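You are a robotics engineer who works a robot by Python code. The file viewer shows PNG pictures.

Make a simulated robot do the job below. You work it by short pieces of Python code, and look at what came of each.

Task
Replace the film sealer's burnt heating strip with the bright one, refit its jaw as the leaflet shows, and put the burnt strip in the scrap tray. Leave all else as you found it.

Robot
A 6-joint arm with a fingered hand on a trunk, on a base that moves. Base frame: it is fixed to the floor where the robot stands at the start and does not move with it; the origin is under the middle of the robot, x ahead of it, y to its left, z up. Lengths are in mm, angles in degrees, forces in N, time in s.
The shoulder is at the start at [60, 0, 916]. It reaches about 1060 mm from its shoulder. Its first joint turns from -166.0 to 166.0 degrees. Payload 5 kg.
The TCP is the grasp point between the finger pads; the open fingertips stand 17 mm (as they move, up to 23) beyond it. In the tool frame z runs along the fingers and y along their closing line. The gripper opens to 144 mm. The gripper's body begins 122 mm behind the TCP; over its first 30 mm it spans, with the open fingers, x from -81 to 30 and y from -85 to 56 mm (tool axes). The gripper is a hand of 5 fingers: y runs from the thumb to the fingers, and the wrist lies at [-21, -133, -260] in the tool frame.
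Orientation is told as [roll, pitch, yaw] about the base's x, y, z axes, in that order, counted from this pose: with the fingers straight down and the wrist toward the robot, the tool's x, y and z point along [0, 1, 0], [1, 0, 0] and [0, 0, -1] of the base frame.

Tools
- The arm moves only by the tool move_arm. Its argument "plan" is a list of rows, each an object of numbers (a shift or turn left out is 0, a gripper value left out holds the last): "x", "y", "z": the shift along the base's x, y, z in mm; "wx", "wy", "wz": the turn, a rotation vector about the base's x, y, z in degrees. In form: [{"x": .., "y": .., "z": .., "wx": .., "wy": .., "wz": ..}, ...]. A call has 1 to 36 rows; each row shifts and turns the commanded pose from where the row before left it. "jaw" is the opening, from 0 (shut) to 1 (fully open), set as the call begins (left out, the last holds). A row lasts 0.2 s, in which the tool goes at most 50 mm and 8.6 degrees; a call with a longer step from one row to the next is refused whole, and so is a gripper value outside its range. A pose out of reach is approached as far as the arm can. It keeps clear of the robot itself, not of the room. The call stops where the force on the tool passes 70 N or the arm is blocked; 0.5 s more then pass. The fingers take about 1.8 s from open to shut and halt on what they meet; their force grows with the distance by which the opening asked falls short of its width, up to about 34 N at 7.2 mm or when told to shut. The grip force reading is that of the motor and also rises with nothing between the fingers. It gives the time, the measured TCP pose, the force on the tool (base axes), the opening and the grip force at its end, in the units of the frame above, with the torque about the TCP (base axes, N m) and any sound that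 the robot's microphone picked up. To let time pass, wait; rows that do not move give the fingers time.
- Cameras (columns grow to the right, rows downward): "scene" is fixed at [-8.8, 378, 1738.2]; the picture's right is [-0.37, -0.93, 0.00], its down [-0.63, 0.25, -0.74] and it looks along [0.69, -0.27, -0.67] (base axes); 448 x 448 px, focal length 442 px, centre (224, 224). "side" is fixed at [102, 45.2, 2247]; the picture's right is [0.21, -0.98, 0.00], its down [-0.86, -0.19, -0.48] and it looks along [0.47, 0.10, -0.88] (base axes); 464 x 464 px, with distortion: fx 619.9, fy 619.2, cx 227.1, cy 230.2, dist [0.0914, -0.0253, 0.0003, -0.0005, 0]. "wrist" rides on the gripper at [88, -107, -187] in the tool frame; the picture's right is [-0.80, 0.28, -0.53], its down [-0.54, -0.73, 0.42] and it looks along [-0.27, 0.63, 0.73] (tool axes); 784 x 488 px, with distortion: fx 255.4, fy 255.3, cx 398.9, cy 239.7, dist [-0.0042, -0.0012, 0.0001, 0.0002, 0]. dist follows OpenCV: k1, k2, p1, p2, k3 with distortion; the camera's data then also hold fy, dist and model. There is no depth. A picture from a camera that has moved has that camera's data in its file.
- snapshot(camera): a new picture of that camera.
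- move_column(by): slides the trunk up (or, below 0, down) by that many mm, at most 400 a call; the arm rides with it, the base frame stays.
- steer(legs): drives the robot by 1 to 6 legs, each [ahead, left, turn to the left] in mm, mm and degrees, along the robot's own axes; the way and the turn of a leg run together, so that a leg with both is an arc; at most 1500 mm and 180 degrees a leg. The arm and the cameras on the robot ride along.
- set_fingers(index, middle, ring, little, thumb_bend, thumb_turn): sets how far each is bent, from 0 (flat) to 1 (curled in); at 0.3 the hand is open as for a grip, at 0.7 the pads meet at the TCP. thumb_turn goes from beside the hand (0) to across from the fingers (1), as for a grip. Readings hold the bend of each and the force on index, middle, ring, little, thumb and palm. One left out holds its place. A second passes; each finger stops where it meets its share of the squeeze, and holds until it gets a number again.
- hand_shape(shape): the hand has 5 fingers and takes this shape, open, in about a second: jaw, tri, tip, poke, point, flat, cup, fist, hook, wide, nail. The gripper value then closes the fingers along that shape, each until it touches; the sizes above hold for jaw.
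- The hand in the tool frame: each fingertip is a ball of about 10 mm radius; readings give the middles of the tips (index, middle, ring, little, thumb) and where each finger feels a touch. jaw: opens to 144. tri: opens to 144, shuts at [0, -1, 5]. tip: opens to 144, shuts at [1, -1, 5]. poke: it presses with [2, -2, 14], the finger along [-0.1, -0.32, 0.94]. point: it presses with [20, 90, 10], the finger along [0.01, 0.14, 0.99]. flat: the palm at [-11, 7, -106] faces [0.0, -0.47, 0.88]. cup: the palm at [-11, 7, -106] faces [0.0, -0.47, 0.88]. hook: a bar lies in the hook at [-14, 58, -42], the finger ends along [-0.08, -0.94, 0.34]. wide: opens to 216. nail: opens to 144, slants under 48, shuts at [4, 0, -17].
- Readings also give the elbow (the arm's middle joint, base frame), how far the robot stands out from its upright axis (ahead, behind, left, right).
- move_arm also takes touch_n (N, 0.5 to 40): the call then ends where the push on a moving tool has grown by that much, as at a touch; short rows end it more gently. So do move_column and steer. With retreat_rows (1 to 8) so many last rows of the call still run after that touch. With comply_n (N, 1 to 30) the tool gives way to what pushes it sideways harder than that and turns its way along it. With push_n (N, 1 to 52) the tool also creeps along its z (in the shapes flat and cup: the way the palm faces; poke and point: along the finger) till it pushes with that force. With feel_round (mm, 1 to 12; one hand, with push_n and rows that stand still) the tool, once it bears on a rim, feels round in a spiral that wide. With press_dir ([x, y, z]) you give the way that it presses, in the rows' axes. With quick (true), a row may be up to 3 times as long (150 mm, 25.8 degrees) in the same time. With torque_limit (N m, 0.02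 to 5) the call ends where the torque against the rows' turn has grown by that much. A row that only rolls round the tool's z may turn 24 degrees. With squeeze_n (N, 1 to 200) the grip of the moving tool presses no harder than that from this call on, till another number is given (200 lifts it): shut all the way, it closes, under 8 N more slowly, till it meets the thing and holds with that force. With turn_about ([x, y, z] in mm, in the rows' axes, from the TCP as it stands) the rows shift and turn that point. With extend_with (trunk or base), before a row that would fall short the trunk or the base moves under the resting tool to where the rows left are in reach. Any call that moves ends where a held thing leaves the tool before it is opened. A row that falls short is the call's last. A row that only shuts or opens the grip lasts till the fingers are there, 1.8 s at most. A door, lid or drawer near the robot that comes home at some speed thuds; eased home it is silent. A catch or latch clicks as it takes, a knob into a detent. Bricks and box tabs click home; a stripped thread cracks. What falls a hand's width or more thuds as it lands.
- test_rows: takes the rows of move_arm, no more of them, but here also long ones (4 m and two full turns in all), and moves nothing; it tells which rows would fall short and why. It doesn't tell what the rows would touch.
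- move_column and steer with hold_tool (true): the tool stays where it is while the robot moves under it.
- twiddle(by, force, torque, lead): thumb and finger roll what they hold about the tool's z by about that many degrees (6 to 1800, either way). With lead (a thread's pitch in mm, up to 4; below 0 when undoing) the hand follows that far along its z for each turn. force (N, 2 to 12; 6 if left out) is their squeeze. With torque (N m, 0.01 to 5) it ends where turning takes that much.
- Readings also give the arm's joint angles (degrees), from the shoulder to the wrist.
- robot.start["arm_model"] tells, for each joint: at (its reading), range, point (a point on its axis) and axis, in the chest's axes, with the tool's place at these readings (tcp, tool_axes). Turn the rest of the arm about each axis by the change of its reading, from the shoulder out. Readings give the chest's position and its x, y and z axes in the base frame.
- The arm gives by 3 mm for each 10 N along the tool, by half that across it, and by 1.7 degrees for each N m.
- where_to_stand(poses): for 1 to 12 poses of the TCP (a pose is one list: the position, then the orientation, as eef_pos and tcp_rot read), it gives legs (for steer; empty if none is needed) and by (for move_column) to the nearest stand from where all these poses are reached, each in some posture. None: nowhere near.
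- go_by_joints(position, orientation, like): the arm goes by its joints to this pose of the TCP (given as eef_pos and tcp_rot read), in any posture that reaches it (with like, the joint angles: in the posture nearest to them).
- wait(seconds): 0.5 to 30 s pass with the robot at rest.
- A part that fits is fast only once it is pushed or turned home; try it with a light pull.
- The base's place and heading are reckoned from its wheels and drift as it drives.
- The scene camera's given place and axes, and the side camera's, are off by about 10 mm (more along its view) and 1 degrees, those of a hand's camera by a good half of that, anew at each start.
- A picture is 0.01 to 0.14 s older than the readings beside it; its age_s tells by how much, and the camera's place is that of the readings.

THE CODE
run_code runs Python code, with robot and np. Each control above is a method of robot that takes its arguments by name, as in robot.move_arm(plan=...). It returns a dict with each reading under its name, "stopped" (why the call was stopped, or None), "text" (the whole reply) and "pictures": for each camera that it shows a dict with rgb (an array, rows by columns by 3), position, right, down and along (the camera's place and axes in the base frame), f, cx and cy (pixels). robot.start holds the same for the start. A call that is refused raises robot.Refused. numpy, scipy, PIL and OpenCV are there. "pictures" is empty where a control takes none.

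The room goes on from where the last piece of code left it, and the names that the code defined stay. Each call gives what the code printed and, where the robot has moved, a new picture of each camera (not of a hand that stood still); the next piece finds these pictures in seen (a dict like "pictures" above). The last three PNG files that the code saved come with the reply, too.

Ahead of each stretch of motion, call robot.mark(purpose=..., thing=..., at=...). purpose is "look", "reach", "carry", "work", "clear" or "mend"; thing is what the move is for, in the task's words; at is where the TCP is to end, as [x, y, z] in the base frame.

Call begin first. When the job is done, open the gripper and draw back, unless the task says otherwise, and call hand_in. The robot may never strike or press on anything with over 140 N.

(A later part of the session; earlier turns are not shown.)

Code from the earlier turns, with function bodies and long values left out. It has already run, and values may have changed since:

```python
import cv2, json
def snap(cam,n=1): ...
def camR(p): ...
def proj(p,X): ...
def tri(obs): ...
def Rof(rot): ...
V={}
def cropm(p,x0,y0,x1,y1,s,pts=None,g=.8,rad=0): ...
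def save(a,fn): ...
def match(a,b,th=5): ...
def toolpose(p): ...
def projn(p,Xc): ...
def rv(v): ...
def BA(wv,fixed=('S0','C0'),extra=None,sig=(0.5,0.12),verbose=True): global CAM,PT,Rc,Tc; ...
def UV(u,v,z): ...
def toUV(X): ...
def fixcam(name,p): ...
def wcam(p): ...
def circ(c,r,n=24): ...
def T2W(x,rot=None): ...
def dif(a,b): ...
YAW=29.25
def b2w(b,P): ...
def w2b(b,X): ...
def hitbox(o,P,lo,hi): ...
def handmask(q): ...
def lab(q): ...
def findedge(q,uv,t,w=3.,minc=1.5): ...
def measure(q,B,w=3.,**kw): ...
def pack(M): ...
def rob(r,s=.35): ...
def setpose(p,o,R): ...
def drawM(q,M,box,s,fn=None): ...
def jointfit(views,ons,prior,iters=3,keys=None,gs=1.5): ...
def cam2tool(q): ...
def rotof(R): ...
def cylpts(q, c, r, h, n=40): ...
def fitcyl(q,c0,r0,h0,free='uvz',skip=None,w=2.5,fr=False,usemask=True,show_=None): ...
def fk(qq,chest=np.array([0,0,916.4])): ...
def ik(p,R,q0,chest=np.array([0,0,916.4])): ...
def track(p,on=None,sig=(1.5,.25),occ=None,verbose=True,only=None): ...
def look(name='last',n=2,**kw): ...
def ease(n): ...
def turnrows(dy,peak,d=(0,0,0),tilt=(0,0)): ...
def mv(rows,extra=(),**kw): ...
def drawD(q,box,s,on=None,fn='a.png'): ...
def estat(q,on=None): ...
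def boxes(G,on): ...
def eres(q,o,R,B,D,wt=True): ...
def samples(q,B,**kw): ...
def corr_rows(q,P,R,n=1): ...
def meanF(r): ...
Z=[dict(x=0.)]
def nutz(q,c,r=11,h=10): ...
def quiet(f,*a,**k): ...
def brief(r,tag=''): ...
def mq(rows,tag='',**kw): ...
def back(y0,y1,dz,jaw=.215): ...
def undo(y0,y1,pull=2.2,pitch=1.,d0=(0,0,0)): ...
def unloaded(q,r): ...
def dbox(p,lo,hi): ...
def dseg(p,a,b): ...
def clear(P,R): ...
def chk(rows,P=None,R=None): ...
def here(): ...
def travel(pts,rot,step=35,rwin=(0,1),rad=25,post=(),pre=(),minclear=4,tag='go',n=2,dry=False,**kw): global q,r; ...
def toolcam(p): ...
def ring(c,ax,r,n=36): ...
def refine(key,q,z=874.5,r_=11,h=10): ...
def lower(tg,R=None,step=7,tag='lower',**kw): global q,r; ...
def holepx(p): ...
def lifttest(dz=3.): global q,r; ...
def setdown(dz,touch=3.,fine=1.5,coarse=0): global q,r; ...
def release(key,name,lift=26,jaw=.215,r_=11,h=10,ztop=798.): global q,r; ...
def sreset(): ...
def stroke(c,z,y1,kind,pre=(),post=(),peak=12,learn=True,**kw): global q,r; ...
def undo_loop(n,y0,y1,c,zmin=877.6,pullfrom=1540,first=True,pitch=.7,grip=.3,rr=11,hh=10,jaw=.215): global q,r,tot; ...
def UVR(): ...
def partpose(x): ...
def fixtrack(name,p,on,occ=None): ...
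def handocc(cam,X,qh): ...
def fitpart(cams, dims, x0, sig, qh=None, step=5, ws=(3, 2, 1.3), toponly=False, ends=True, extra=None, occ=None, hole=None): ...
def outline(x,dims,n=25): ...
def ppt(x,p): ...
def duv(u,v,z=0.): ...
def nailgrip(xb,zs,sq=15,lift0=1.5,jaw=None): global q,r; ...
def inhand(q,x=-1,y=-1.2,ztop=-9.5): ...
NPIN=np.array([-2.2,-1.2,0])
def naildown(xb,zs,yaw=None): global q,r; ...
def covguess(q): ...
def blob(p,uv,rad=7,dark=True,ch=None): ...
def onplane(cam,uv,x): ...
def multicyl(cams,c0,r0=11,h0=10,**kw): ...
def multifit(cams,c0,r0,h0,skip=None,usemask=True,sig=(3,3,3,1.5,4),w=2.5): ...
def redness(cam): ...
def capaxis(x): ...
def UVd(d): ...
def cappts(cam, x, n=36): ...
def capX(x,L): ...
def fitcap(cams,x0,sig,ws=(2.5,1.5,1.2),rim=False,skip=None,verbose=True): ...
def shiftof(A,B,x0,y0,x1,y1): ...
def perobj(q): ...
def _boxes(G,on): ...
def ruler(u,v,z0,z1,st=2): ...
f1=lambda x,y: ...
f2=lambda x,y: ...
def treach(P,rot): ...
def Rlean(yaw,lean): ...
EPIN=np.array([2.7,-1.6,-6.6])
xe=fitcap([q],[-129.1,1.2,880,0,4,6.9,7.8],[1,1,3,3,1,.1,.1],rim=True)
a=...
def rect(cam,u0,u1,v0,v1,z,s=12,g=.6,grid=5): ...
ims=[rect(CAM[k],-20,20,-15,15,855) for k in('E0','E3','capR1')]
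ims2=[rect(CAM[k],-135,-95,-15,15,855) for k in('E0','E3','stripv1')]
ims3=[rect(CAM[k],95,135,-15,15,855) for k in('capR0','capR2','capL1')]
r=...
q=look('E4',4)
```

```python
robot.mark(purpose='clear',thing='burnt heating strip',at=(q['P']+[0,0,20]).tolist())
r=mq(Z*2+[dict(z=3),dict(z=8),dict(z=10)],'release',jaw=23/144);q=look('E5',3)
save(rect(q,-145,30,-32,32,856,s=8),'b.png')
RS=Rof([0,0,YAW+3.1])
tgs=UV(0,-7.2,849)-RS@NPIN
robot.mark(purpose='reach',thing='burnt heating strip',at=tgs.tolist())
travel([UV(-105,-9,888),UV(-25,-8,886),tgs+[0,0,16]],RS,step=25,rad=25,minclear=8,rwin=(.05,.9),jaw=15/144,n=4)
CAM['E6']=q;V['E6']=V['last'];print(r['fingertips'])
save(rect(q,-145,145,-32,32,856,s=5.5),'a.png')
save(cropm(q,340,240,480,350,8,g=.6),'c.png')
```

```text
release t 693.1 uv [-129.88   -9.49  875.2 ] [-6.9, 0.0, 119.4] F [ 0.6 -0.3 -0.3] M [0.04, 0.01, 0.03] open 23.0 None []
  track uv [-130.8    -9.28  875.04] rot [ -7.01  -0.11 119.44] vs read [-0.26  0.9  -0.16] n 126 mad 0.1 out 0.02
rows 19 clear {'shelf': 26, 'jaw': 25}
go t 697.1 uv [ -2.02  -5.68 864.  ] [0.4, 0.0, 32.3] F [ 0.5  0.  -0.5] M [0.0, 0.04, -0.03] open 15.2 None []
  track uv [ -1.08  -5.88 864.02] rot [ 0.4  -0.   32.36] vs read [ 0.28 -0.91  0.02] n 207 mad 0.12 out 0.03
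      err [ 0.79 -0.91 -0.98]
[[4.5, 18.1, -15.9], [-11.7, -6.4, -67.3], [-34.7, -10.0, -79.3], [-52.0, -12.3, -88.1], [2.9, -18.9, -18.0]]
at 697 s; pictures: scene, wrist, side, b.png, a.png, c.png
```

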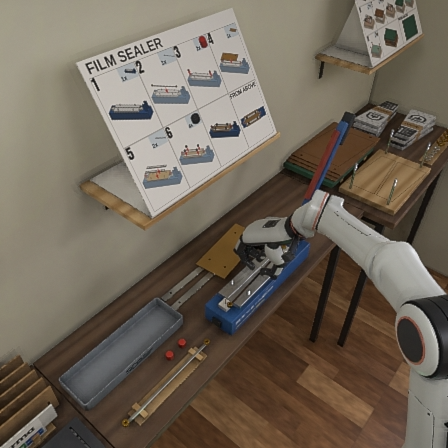

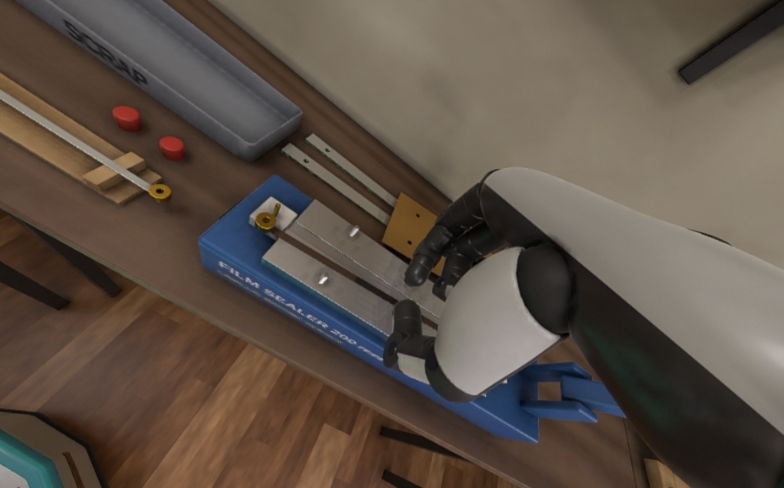

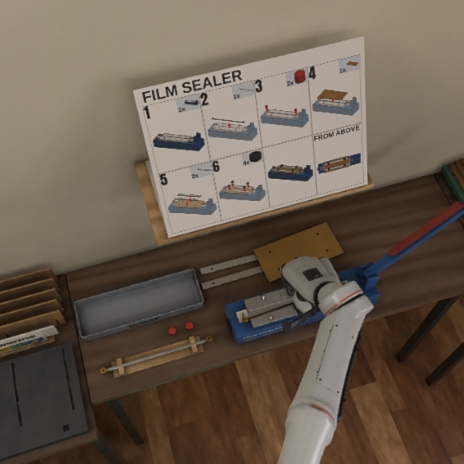

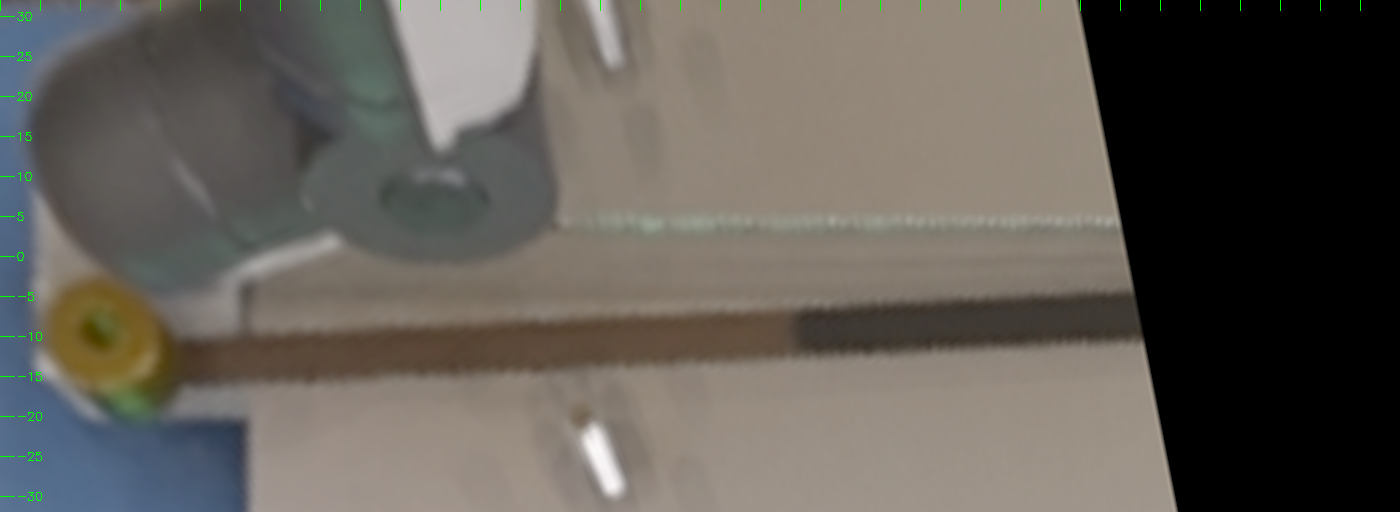

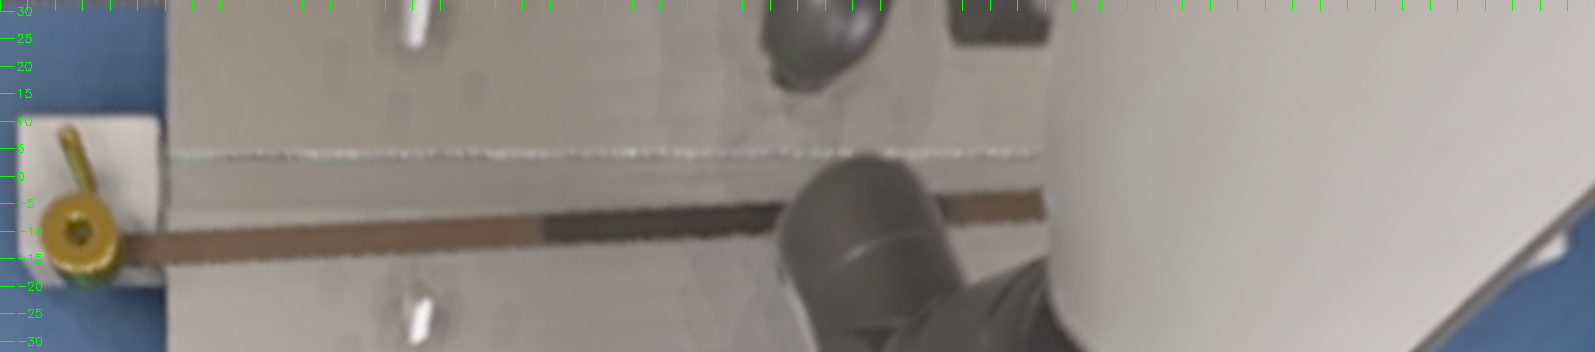

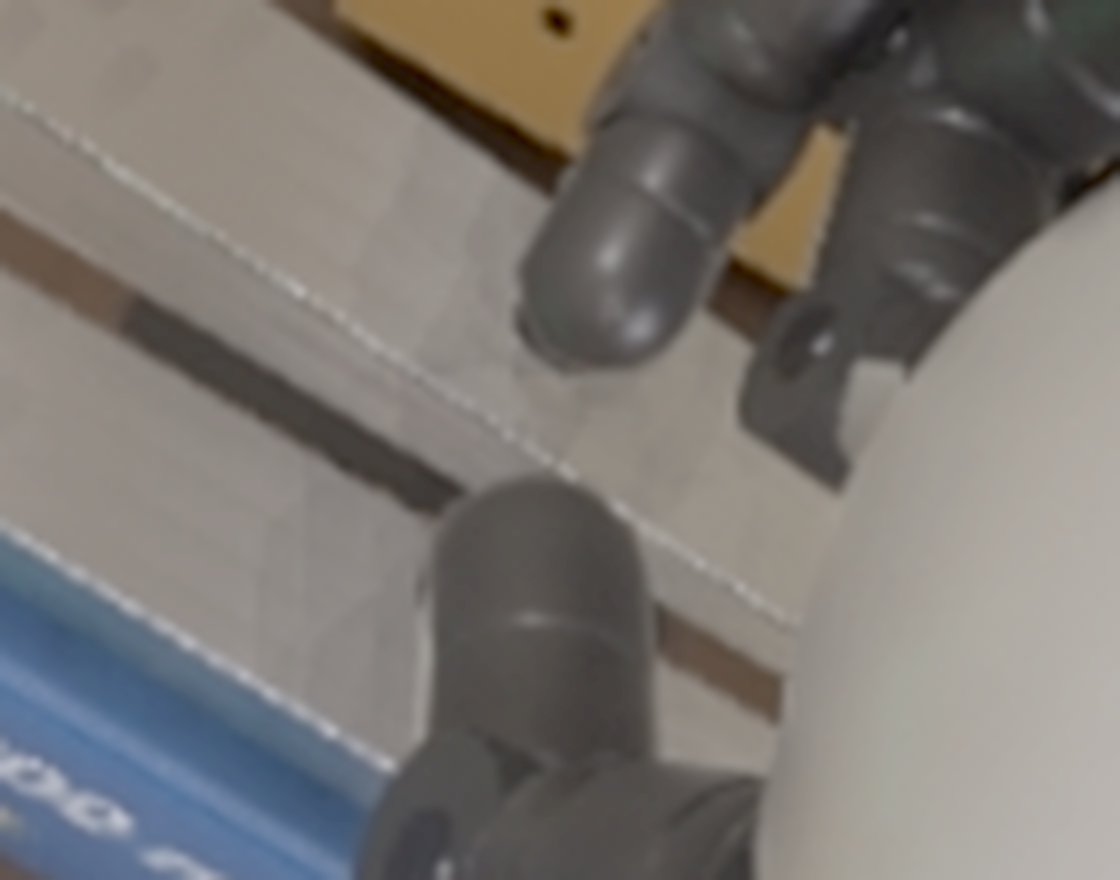

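```python
xb=np.array([0,-7.4,856,0,0,3.1])
naildown(xb,849)
r=mq(Z*3,'press',push_n=3);q=look('E7',3)
print(r['fingertips'],r['finger forces'],r.get('touch'))
save(cropm(q,340,240,480,350,8,g=.6),'a.png')
```

```text
down t 700.0 uv [ -2.2   -6.61 847.1 ] [-0.1, 0.2, 32.1] F [0.7 0.2 1.3] M [-0.01, 0.0, 0.0] open 15.2 stopped in row 10: the force on the tool changed by as much as was asked; the commanded pose now lies on the row's line, as far along as the tool got ["stopped in row 10: the force on the tool changed by as much as was asked; the commanded pose now lies on the row's line, as far along as the tool got"]
   uv [ -2.54  -6.43 847.62] want [ -2.26  -6.32 853.  ] [[8.8, 13.3, -5.5], None, None, None, None]
press t 700.8 uv [ -2.11  -6.66 846.9 ] [-0.1, 0.1, 32.1] F [0.26 0.3  2.28] M [0.05, -0.01, 0.02] open 15.3 None []
  track uv [ -2.48  -6.46 847.46] rot [-0.16  0.13 32.33] vs read [-0.    0.42  0.56] n 192 mad 0.12 out 0.03
[[4.5, 18.1, -15.9], [-11.7, -6.4, -67.3], [-34.7, -10.0, -79.3], [-52.0, -12.3, -88.1], [2.9, -18.9, -18.0]] [3.4, 0.0, 0.0, 0.0, 0.1, 0.0] [[8.8, 12.9, -6.4], None, None, None, None]
at 701 s; pictures: scene, wrist, side, a.png
```

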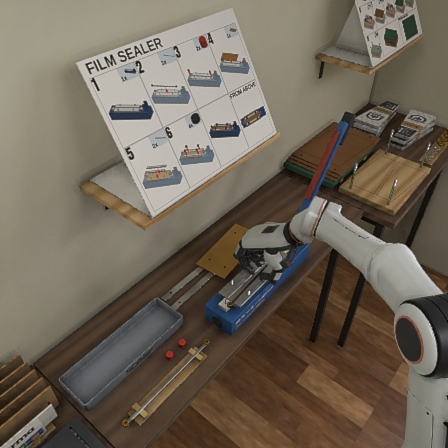

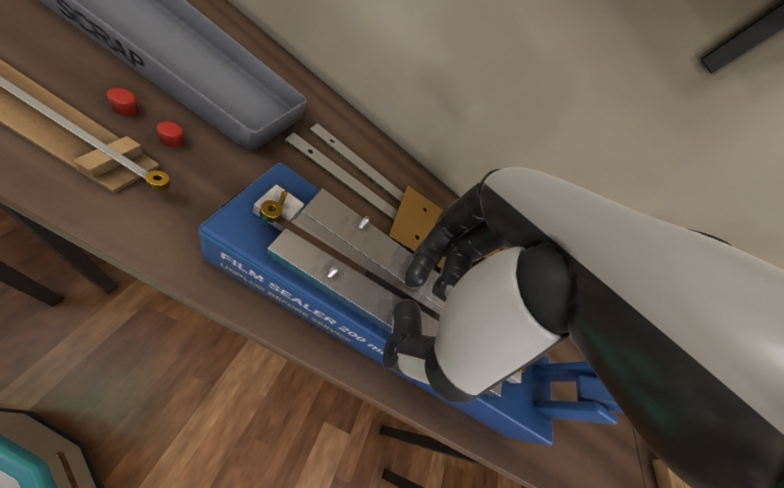

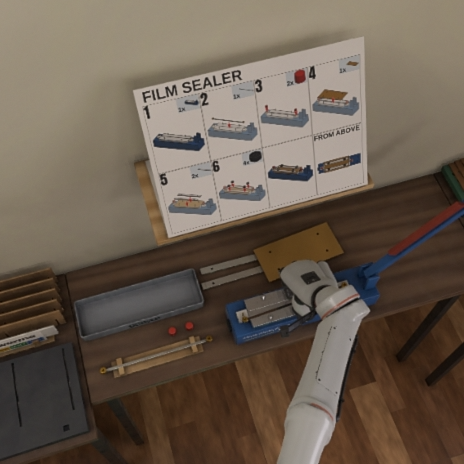

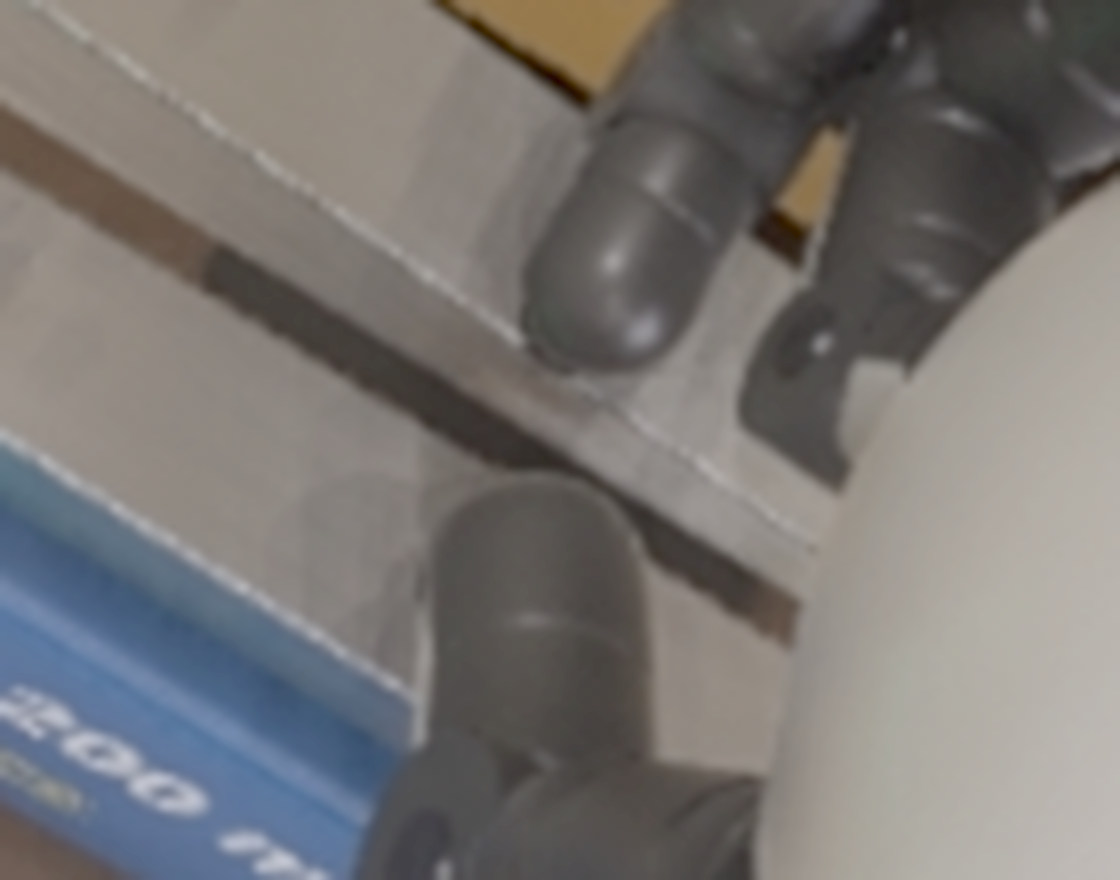

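```python
def rrow(au=0,av=0,az=0,u=0,v=0,z=0):
    w_=UVd([au,av,az]);d=UVd([u,v,z]);return dict(x=float(d[0]),y=float(d[1]),z=float(d[2]),wx=float(w_[0]),wy=float(w_[1]),wz=float(w_[2]))
r=mq([rrow(au=1.25,v=.15,z=-.25)]*2+Z*2,'roll',push_n=3);q=look('E8',3)
print(r['fingertips'],r['finger forces'],r.get('touch'))
```

```text
roll t 701.7 uv [ -2.27  -6.34 846.9 ] [-0.4, -2.3, 32.1] F [ 0.44 -0.02  3.08] M [0.03, -0.03, 0.01] open 14.6 None []
  track uv [ -2.6   -6.12 847.56] rot [-0.41 -2.42 32.34] vs read [0.04 0.39 0.66] n 191 mad 0.14 out 0.03
[[4.5, 18.1, -15.9], [-11.7, -6.4, -67.3], [-34.7, -10.0, -79.3], [-52.0, -12.3, -88.1], [2.9, -18.9, -18.0]] [2.6, 0.0, 0.0, 0.0, 0.1, 0.0] [[8.5, 13.0, -5.2], None, None, None, None]
at 702 s; pictures: scene, wrist, side
```

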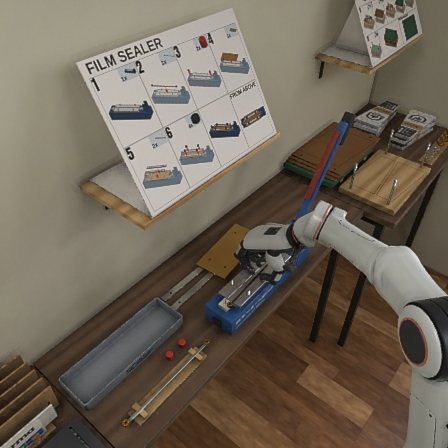

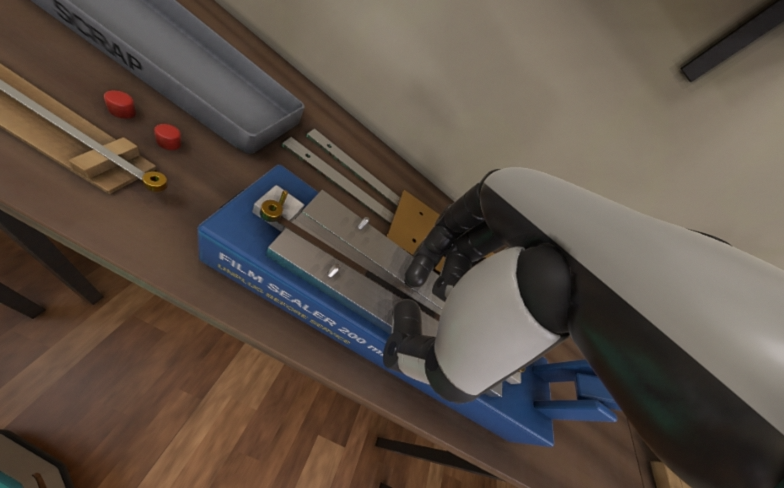

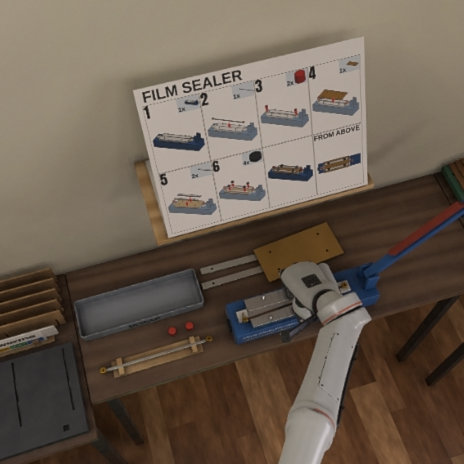

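```python
r=mq(Z*3,'shut',jaw=0,squeeze_n=10,push_n=3);q=look('E9',4)
print(r['fingertips'],r['finger forces'],r.get('touch'))
save(cropm(q,340,240,480,350,8,g=.6),'a.png')
save(rect(q,-145,145,-32,32,855,s=5.5),'b.png')
C1=fixcam('C0',snap('scene',4));S1=fixcam('S0',snap('side',4))
```

```text
shut t 703.6 uv [ -2.03  -5.91 847.  ] [-0.5, -2.3, 32.1] F [1.32 0.36 2.71] M [-0.02, 0.02, -0.08] open 0.0 None []
  track uv [ -1.93  -6.13 847.04] rot [-0.46 -2.35 32.29] vs read [-0.15 -0.19  0.04] n 191 mad 0.14 out 0.03
[[5.8, 9.0, -14.5], [-12.2, -4.5, -79.9], [-34.8, -8.6, -89.7], [-52.1, -9.1, -97.5], [3.7, -12.3, -17.6]] [9.8, 0.0, 0.0, 0.0, 7.7, 0.0] [[1.5, 3.0, -7.2], None, None, None, [-1.8, -4.0, -7.4]]
at 704 s; pictures: scene, wrist, side, a.png, b.png
```

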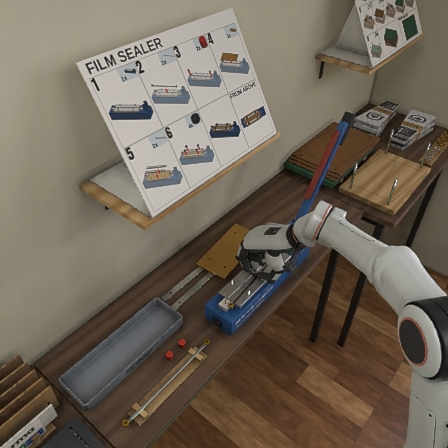

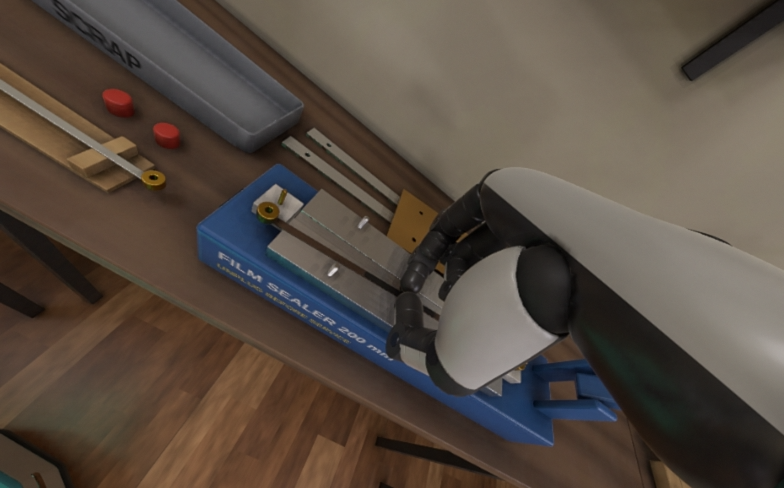

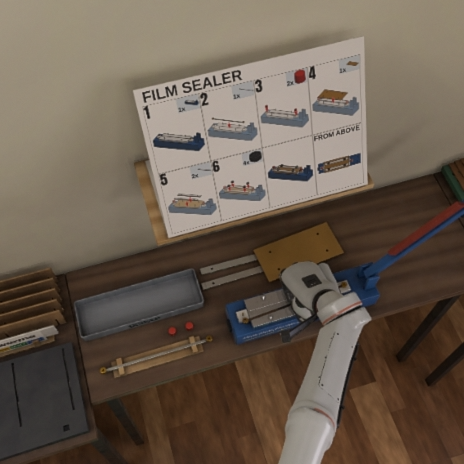

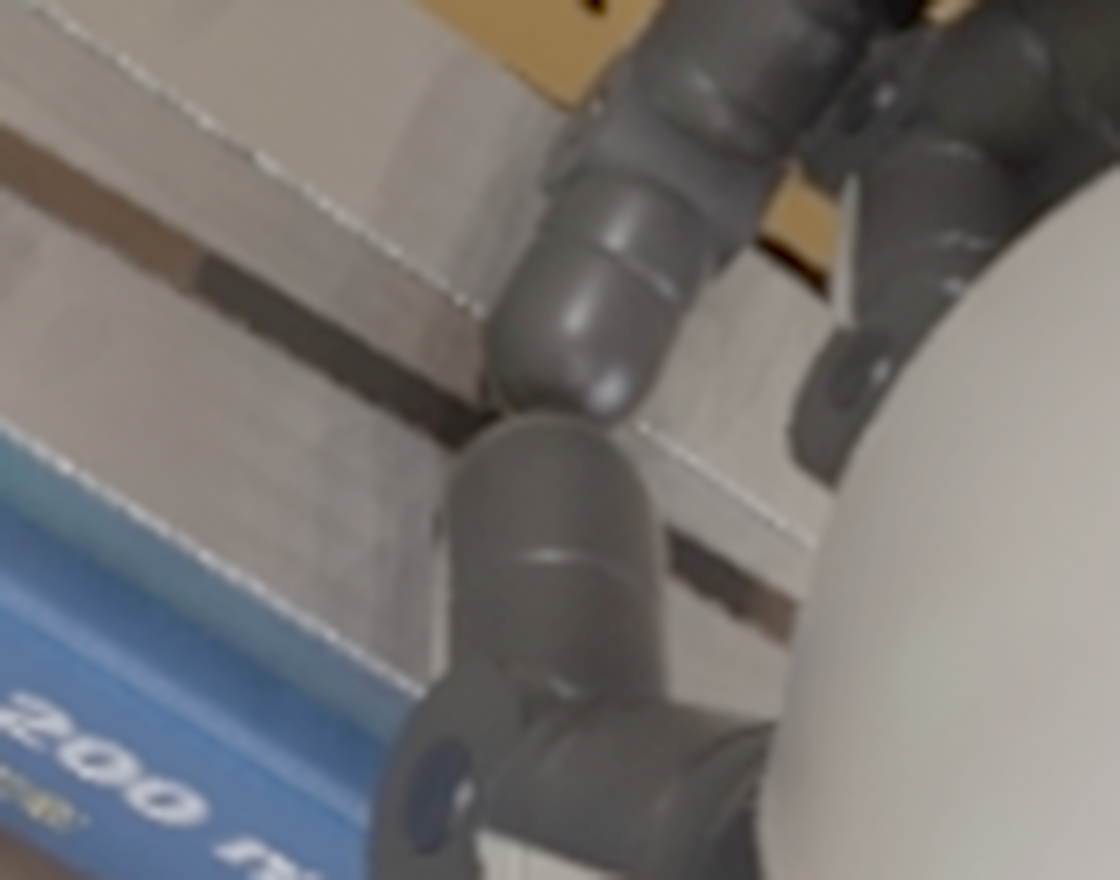

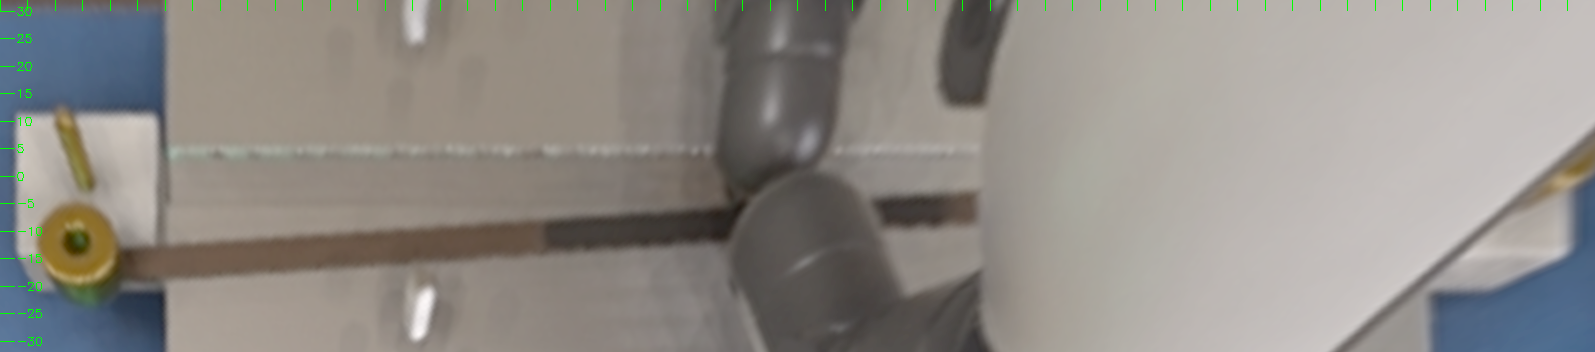

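```python
robot.mark(purpose='carry',thing='burnt heating strip',at=UV(-360,124,800).tolist())
r=mq([rrow(az=-.35,z=1.5),rrow(az=-.35,z=2.5),rrow(z=2.5),rrow(z=2.5)],'lift',touch_n=5);q=look('E10',4)
print(r['fingertips'],r['finger forces'],r.get('touch'))
C2=fixcam('C0',snap('scene',4));S2=fixcam('S0',snap('side',4))
def strippose(x):  # x=[u,v,z of the underside's middle, roll,pitch,yaw]
    return partpose(x)
xl=fitcap([q,C2,S2],[-129.7,-17,871,0,0,6.9,7.8],[.5,3,4,3,3,.1,.1])
a=cropm(q,235,180,315,240,9,proj(q,capX(xl,cappts(q,xl))[0]),g=.6)
b=np.hstack([cropm(c,495,350,555,410,9,g=.6) for c in (CAM['E9'],q)])
save(np.hstack([a,b]),'a.png')
c_=proj(C1,UV(0,0,860)).astype(int);s_=proj(S1,UV(0,0,860)).astype(int)
save(np.vstack([np.hstack([cropm(c,c_[0]-50,c_[1]-40,c_[0]+50,c_[1]+45,7,g=.7) for c in (C1,C2)]),np.hstack([cropm(c,s_[0]-50+10,s_[1]-35,s_[0]+60,s_[1]+25,7,g=.7) for c in (S1,S2)])]),'b.png')
```

```text
lift t 704.8 uv [ -2.77  -5.6  854.3 ] [-0.5, -2.1, 31.6] F [ 0.5 -2.5  0.1] M [-0.01, 0.02, -0.02] open 0.0 None []
  track uv [ -2.19  -6.29 854.45] rot [-0.47 -2.25 31.74] vs read [-0.31 -0.85  0.15] n 206 mad 0.13 out 0.02
[[5.8, 9.0, -14.5], [-12.6, -3.3, -83.2], [-34.0, -7.4, -92.9], [-52.0, -6.8, -99.6], [3.7, -12.3, -17.6]] [7.8, 0.0, 0.0, 0.0, 8.1, 0.0] [[-0.8, 1.7, -7.7], None, None, None, [-2.2, -4.2, -8.1]]
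  cap [-129.25  -17.22  874.42    2.63   -1.48    6.92    7.77] [(21, np.float64(0.3)), (51, np.float64(0.22)), (51, np.float64(0.22))]
at 705 s; pictures: scene, wrist, side, a.png, b.png
```

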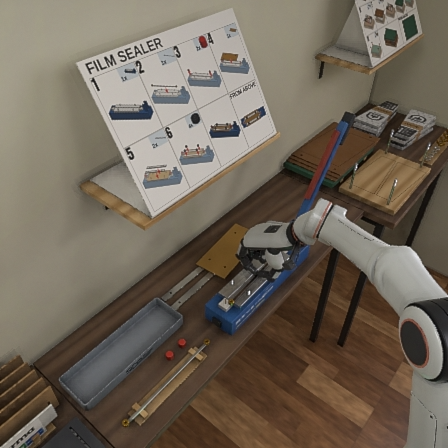

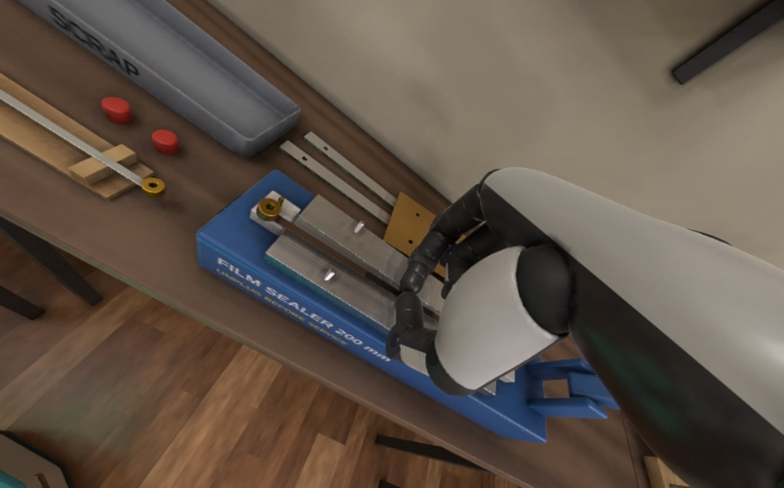

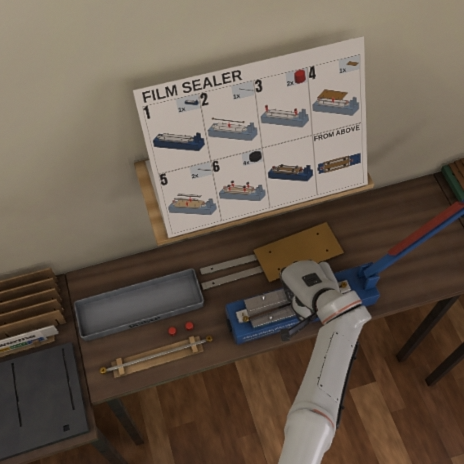

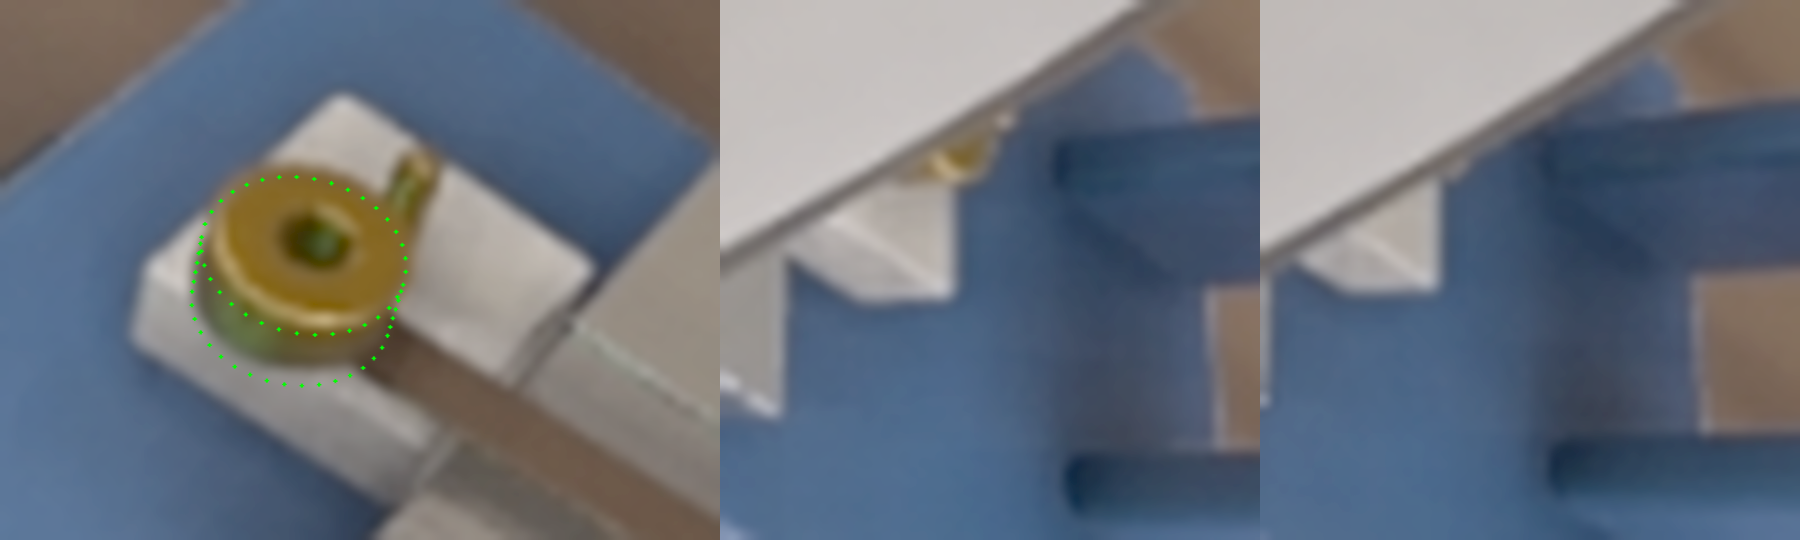

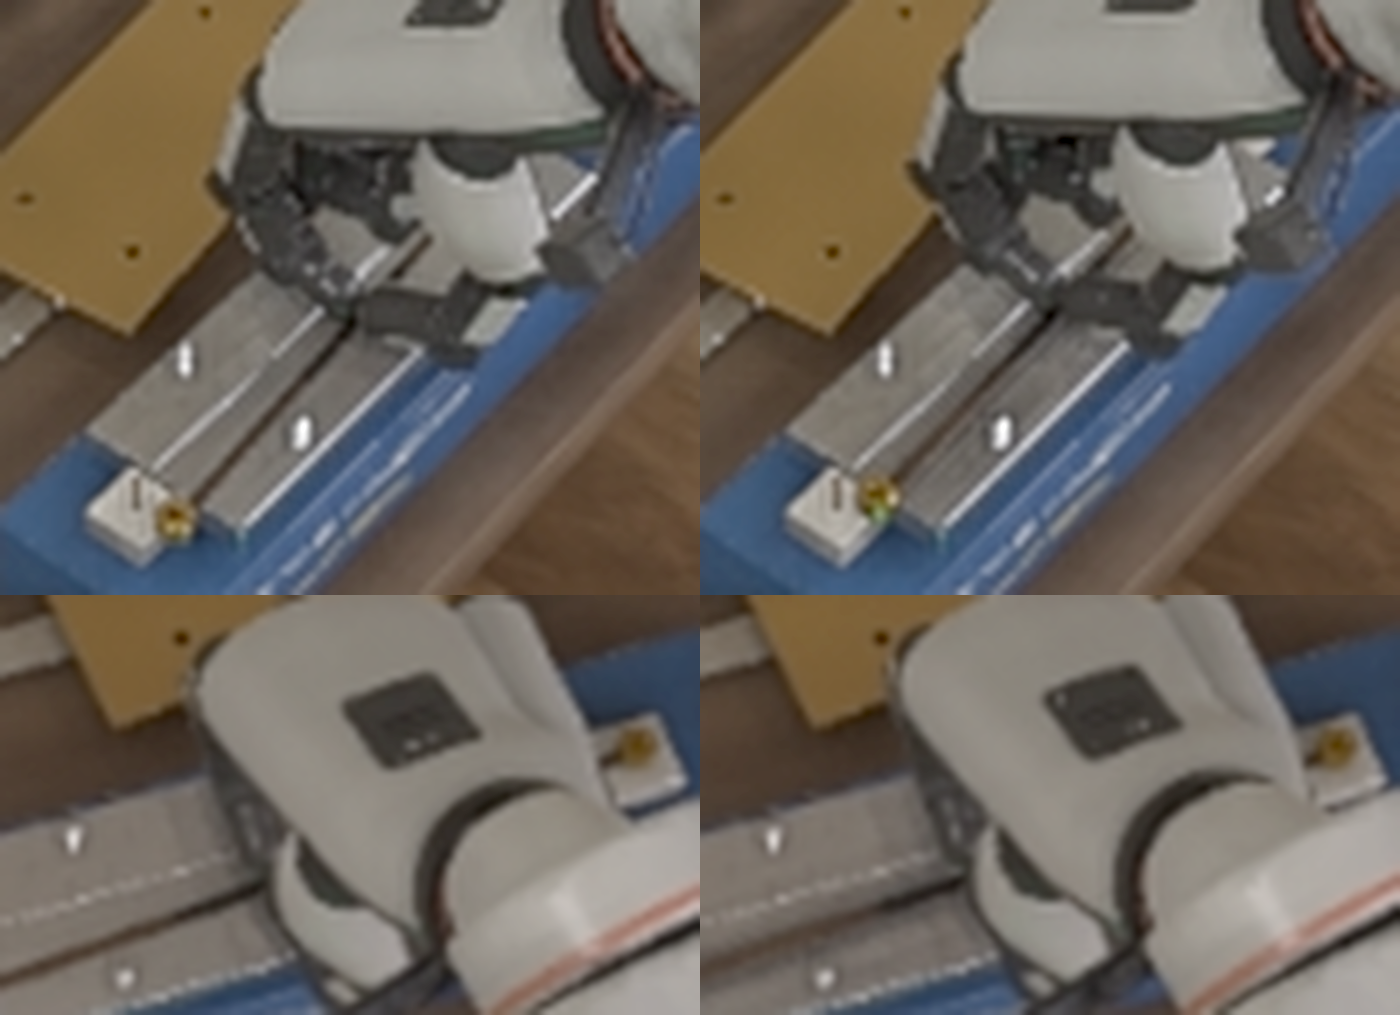

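```python
def Fuv(r): F=meanF(r);return np.array([F@UVd([1,0,0]),F@UVd([0,1,0]),F[2]])
def eyeL(q,x0,others=(),sig=(.5,3,4,.01,.01,.1,.1)): return fitcap([q]+list(others),x0,list(sig),ws=(4,2.5,1.5,1.2))
r=mq([rrow(u=.6)]*2+Z*4,'ease');q=look('E11',4);print('F uv',Fuv(r),r.get('touch'))
C2=fixcam('C0',snap('scene',4));S2=fixcam('S0',snap('side',4))
xl=eyeL(q,[-128.7,-17,876.5,0,3,6.9,7.8],[C2,S2])
save(cropm(q,235,180,315,240,9,proj(q,capX(xl,cappts(q,xl))[0]),g=.6),'a.png')
```

```text
ease t 706.1 uv [ -1.77  -6.05 854.6 ] [-0.5, -2.1, 31.6] F [-0.04 -0.05 -0.47] M [0.01, 0.03, -0.01] open 0.0 None []
  track uv [ -1.45  -6.11 854.36] rot [-0.45 -2.24 31.76] vs read [ 0.1  -0.31 -0.24] n 206 mad 0.13 out 0.03
F uv [ 0.02 -0.06 -0.47] [[-0.4, 1.5, -7.6], None, None, None, [-2.1, -3.9, -7.4]]
  cap [-128.42  -16.82  875.65    0.      3.      6.79    7.77] [(43, np.float64(0.08)), (49, np.float64(0.24)), (50, np.float64(0.21))]
at 706 s; pictures: scene, wrist, side, a.png
```

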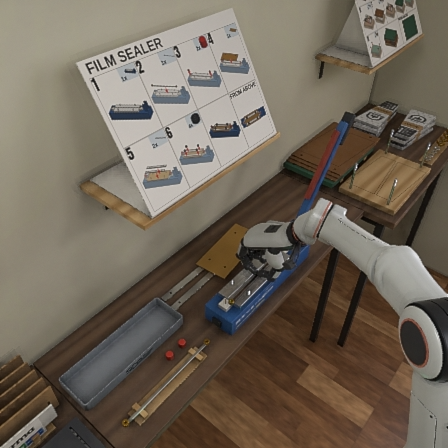

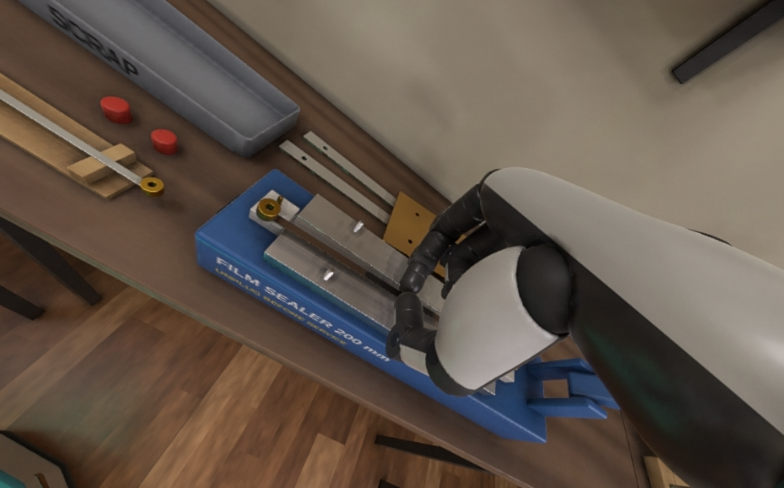

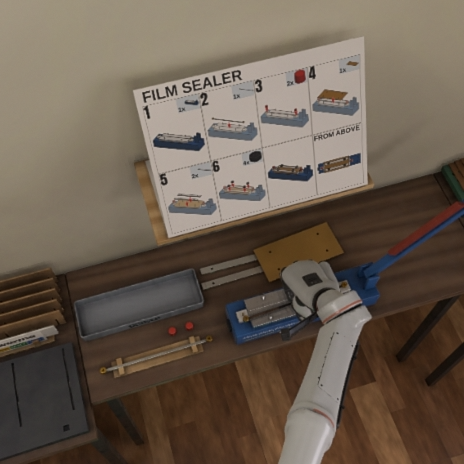

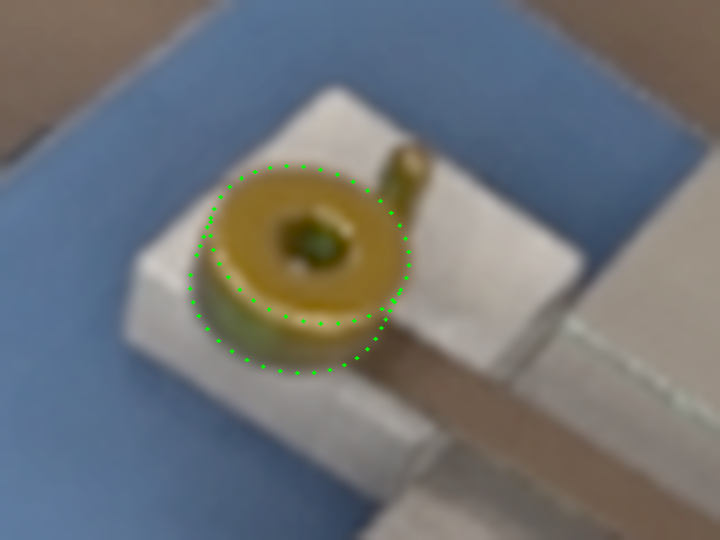

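```python
def eyetool(q,xl): return (UV(*xl[:3])-q['P'])@q['Rt']
e0=eyetool(q,xl);p0=proj(q,UV(*xl[:3]))
r=mq([rrow(u=.1,z=2),rrow(u=.1,z=2.5),rrow(z=2.5)]+Z*2,'lift',touch_n=5);q=look('E12',4);print('F uv',Fuv(r),r.get('touch'))
C2=fixcam('C0',snap('scene',4));S2=fixcam('S0',snap('side',4))
xl=eyeL(q,np.r_[toUV(q['P']+q['Rt']@e0),0,3,6.9,7.8],[C2,S2]);print(e0,eyetool(q,xl),p0,proj(q,UV(*xl[:3])))
save(cropm(q,235,170,315,240,9,proj(q,capX(xl,cappts(q,xl))[0]),g=.6),'a.png')
```

```text
lift t 707.3 uv [ -2.54  -6.42 860.3 ] [-0.4, -2.1, 31.6] F [-0.07 -0.03 -0.03] M [-0.01, 0.01, -0.04] open 0.0 None []
  track uv [ -1.44  -6.53 861.36] rot [-0.44 -2.28 31.77] vs read [ 0.44 -1.02  1.06] n 207 mad 0.12 out 0.02
F uv [-0.01 -0.08 -0.03] [[-0.6, 2.5, -7.0], None, None, None, [-1.7, -3.7, -6.7]]
  cap [-127.76  -17.41  888.76    0.      3.      6.84    7.78] [(45, np.float64(0.07)), (52, np.float64(0.21)), (44, np.float64(0.2))]
[127.14  -4.29 -22.48] [126.46  -4.23 -28.55] [269.18 206.62] [271.58 202.34]
at 707 s; pictures: scene, wrist, side, a.png
```

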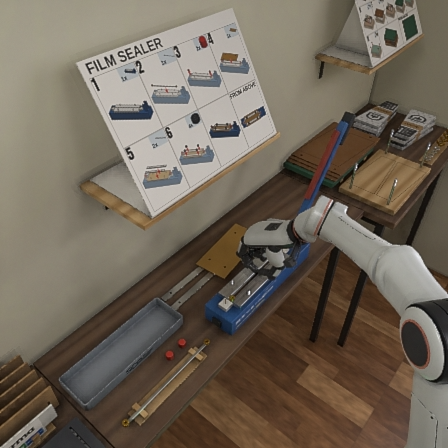

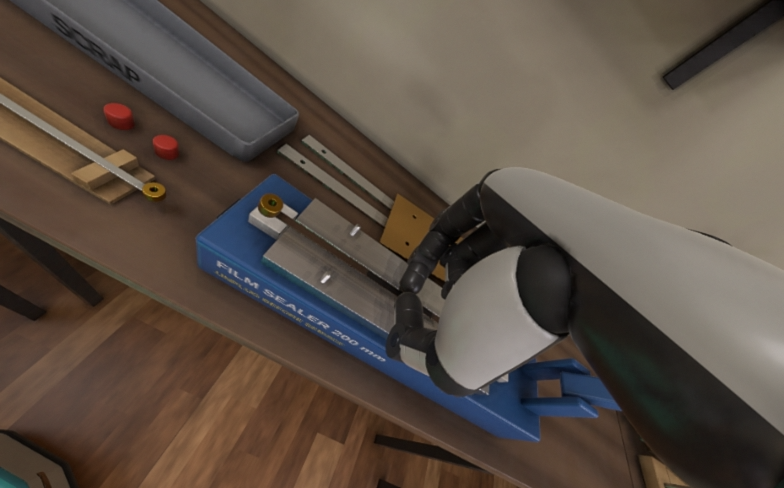

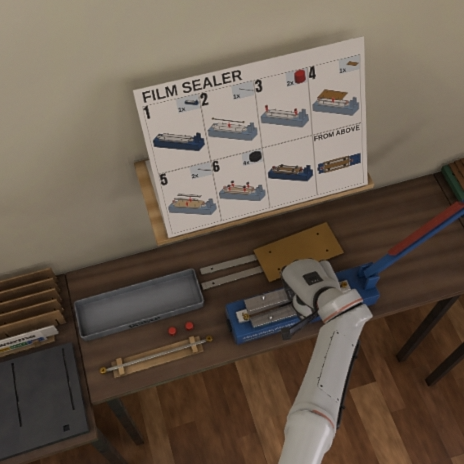

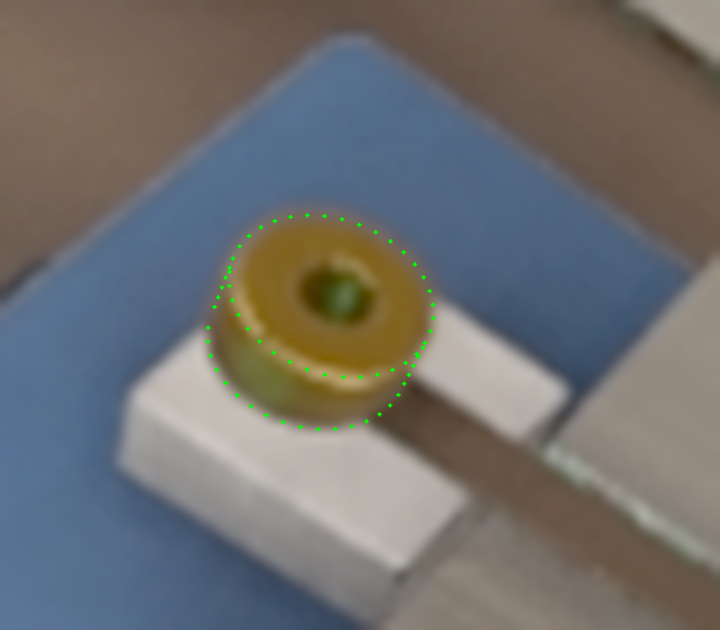

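```python
SP=np.array([-1.2,-1.,-7.3])
def about(q,pt): return (q['Rt']@np.array(pt,float)).tolist()
W0=q['P']+q['Rt']@SP
r=mq([rrow(av=-2),rrow(av=-3.5),rrow(av=-3.5),rrow(av=-2)]+Z*2,'lean',turn_about=about(q,SP));q=look('E13',4);print('F uv',Fuv(r),r.get('touch'),r['finger forces'])
print('pinch',toUV(W0),toUV(q['P']+q['Rt']@SP))
C2=fixcam('C0',snap('scene',4));S2=fixcam('S0',snap('side',4))
def findeye(q,c0,rad=22):
    # centre of the brass top face near the projection of c0
    p=proj(q,c0).astype(int);im=q['rgb'][p[1]-rad:p[1]+rad,p[0]-rad:p[0]+rad].astype(float)
    m=((im[...,0]-im[...,2])>.55*im[...,0])&(im[...,1]>.55*im[...,0])&(im[...,0]>45)
    n,l,st,ce=cv2.connectedComponentsWithStats(m.astype(np.uint8));k=1+np.argmax(st[1:,4]);return ce[k]+p-rad
X,e=tri([(q,findeye(q,UV(-128,-17,878))),(C2,findeye(C2,UV(-128,-17,878),9))]);print(toUV(X),e)
xl=eyeL(q,np.r_[toUV(X)+[0,0,1.5],0,2,6.9,7.8],[C2,S2],sig=(2,3,4,.01,.01,.1,.1));print(eyetool(q,xl))
p=proj(q,UV(*xl[:3])).astype(int)
save(cropm(q,p[0]-40,p[1]-30,p[0]+40,p[1]+40,9,proj(q,capX(xl,cappts(q,xl))[0]),g=.6),'a.png')
```

```text
lean t 708.6 uv [  1.3   -6.51 861.7 ] [-11.5, -2.1, 31.9] F [-0.22  0.13  0.03] M [0.01, -0.01, 0.02] open 0.0 None []
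  track uv [  0.76  -6.41 862.15] rot [-11.49  -2.06  32.01] vs read [-0.17  0.52  0.45] n 193 mad 0.16 out 0.04
F uv [-0.22 -0.13  0.03] [[-1.0, 2.4, -6.9], None, None, None, [-1.2, -3.7, -7.5]] [8.0, 0.0, 0.1, 0.1, 7.9, 0.0]
pinch [ -0.24  -7.77 868.63] [  0.55  -7.68 869.51]
[-128.    -30.61  870.46] [array([-2.25,  1.54]), array([-0.34, -0.55])]
  cap [-126.37  -30.4   871.58    0.      2.      6.81    7.78] [(23, np.float64(0.22)), (40, np.float64(0.18)), (43, np.float64(0.14))]
[123.57 -17.5  -35.39]
at 709 s; pictures: scene, wrist, side, a.png
```

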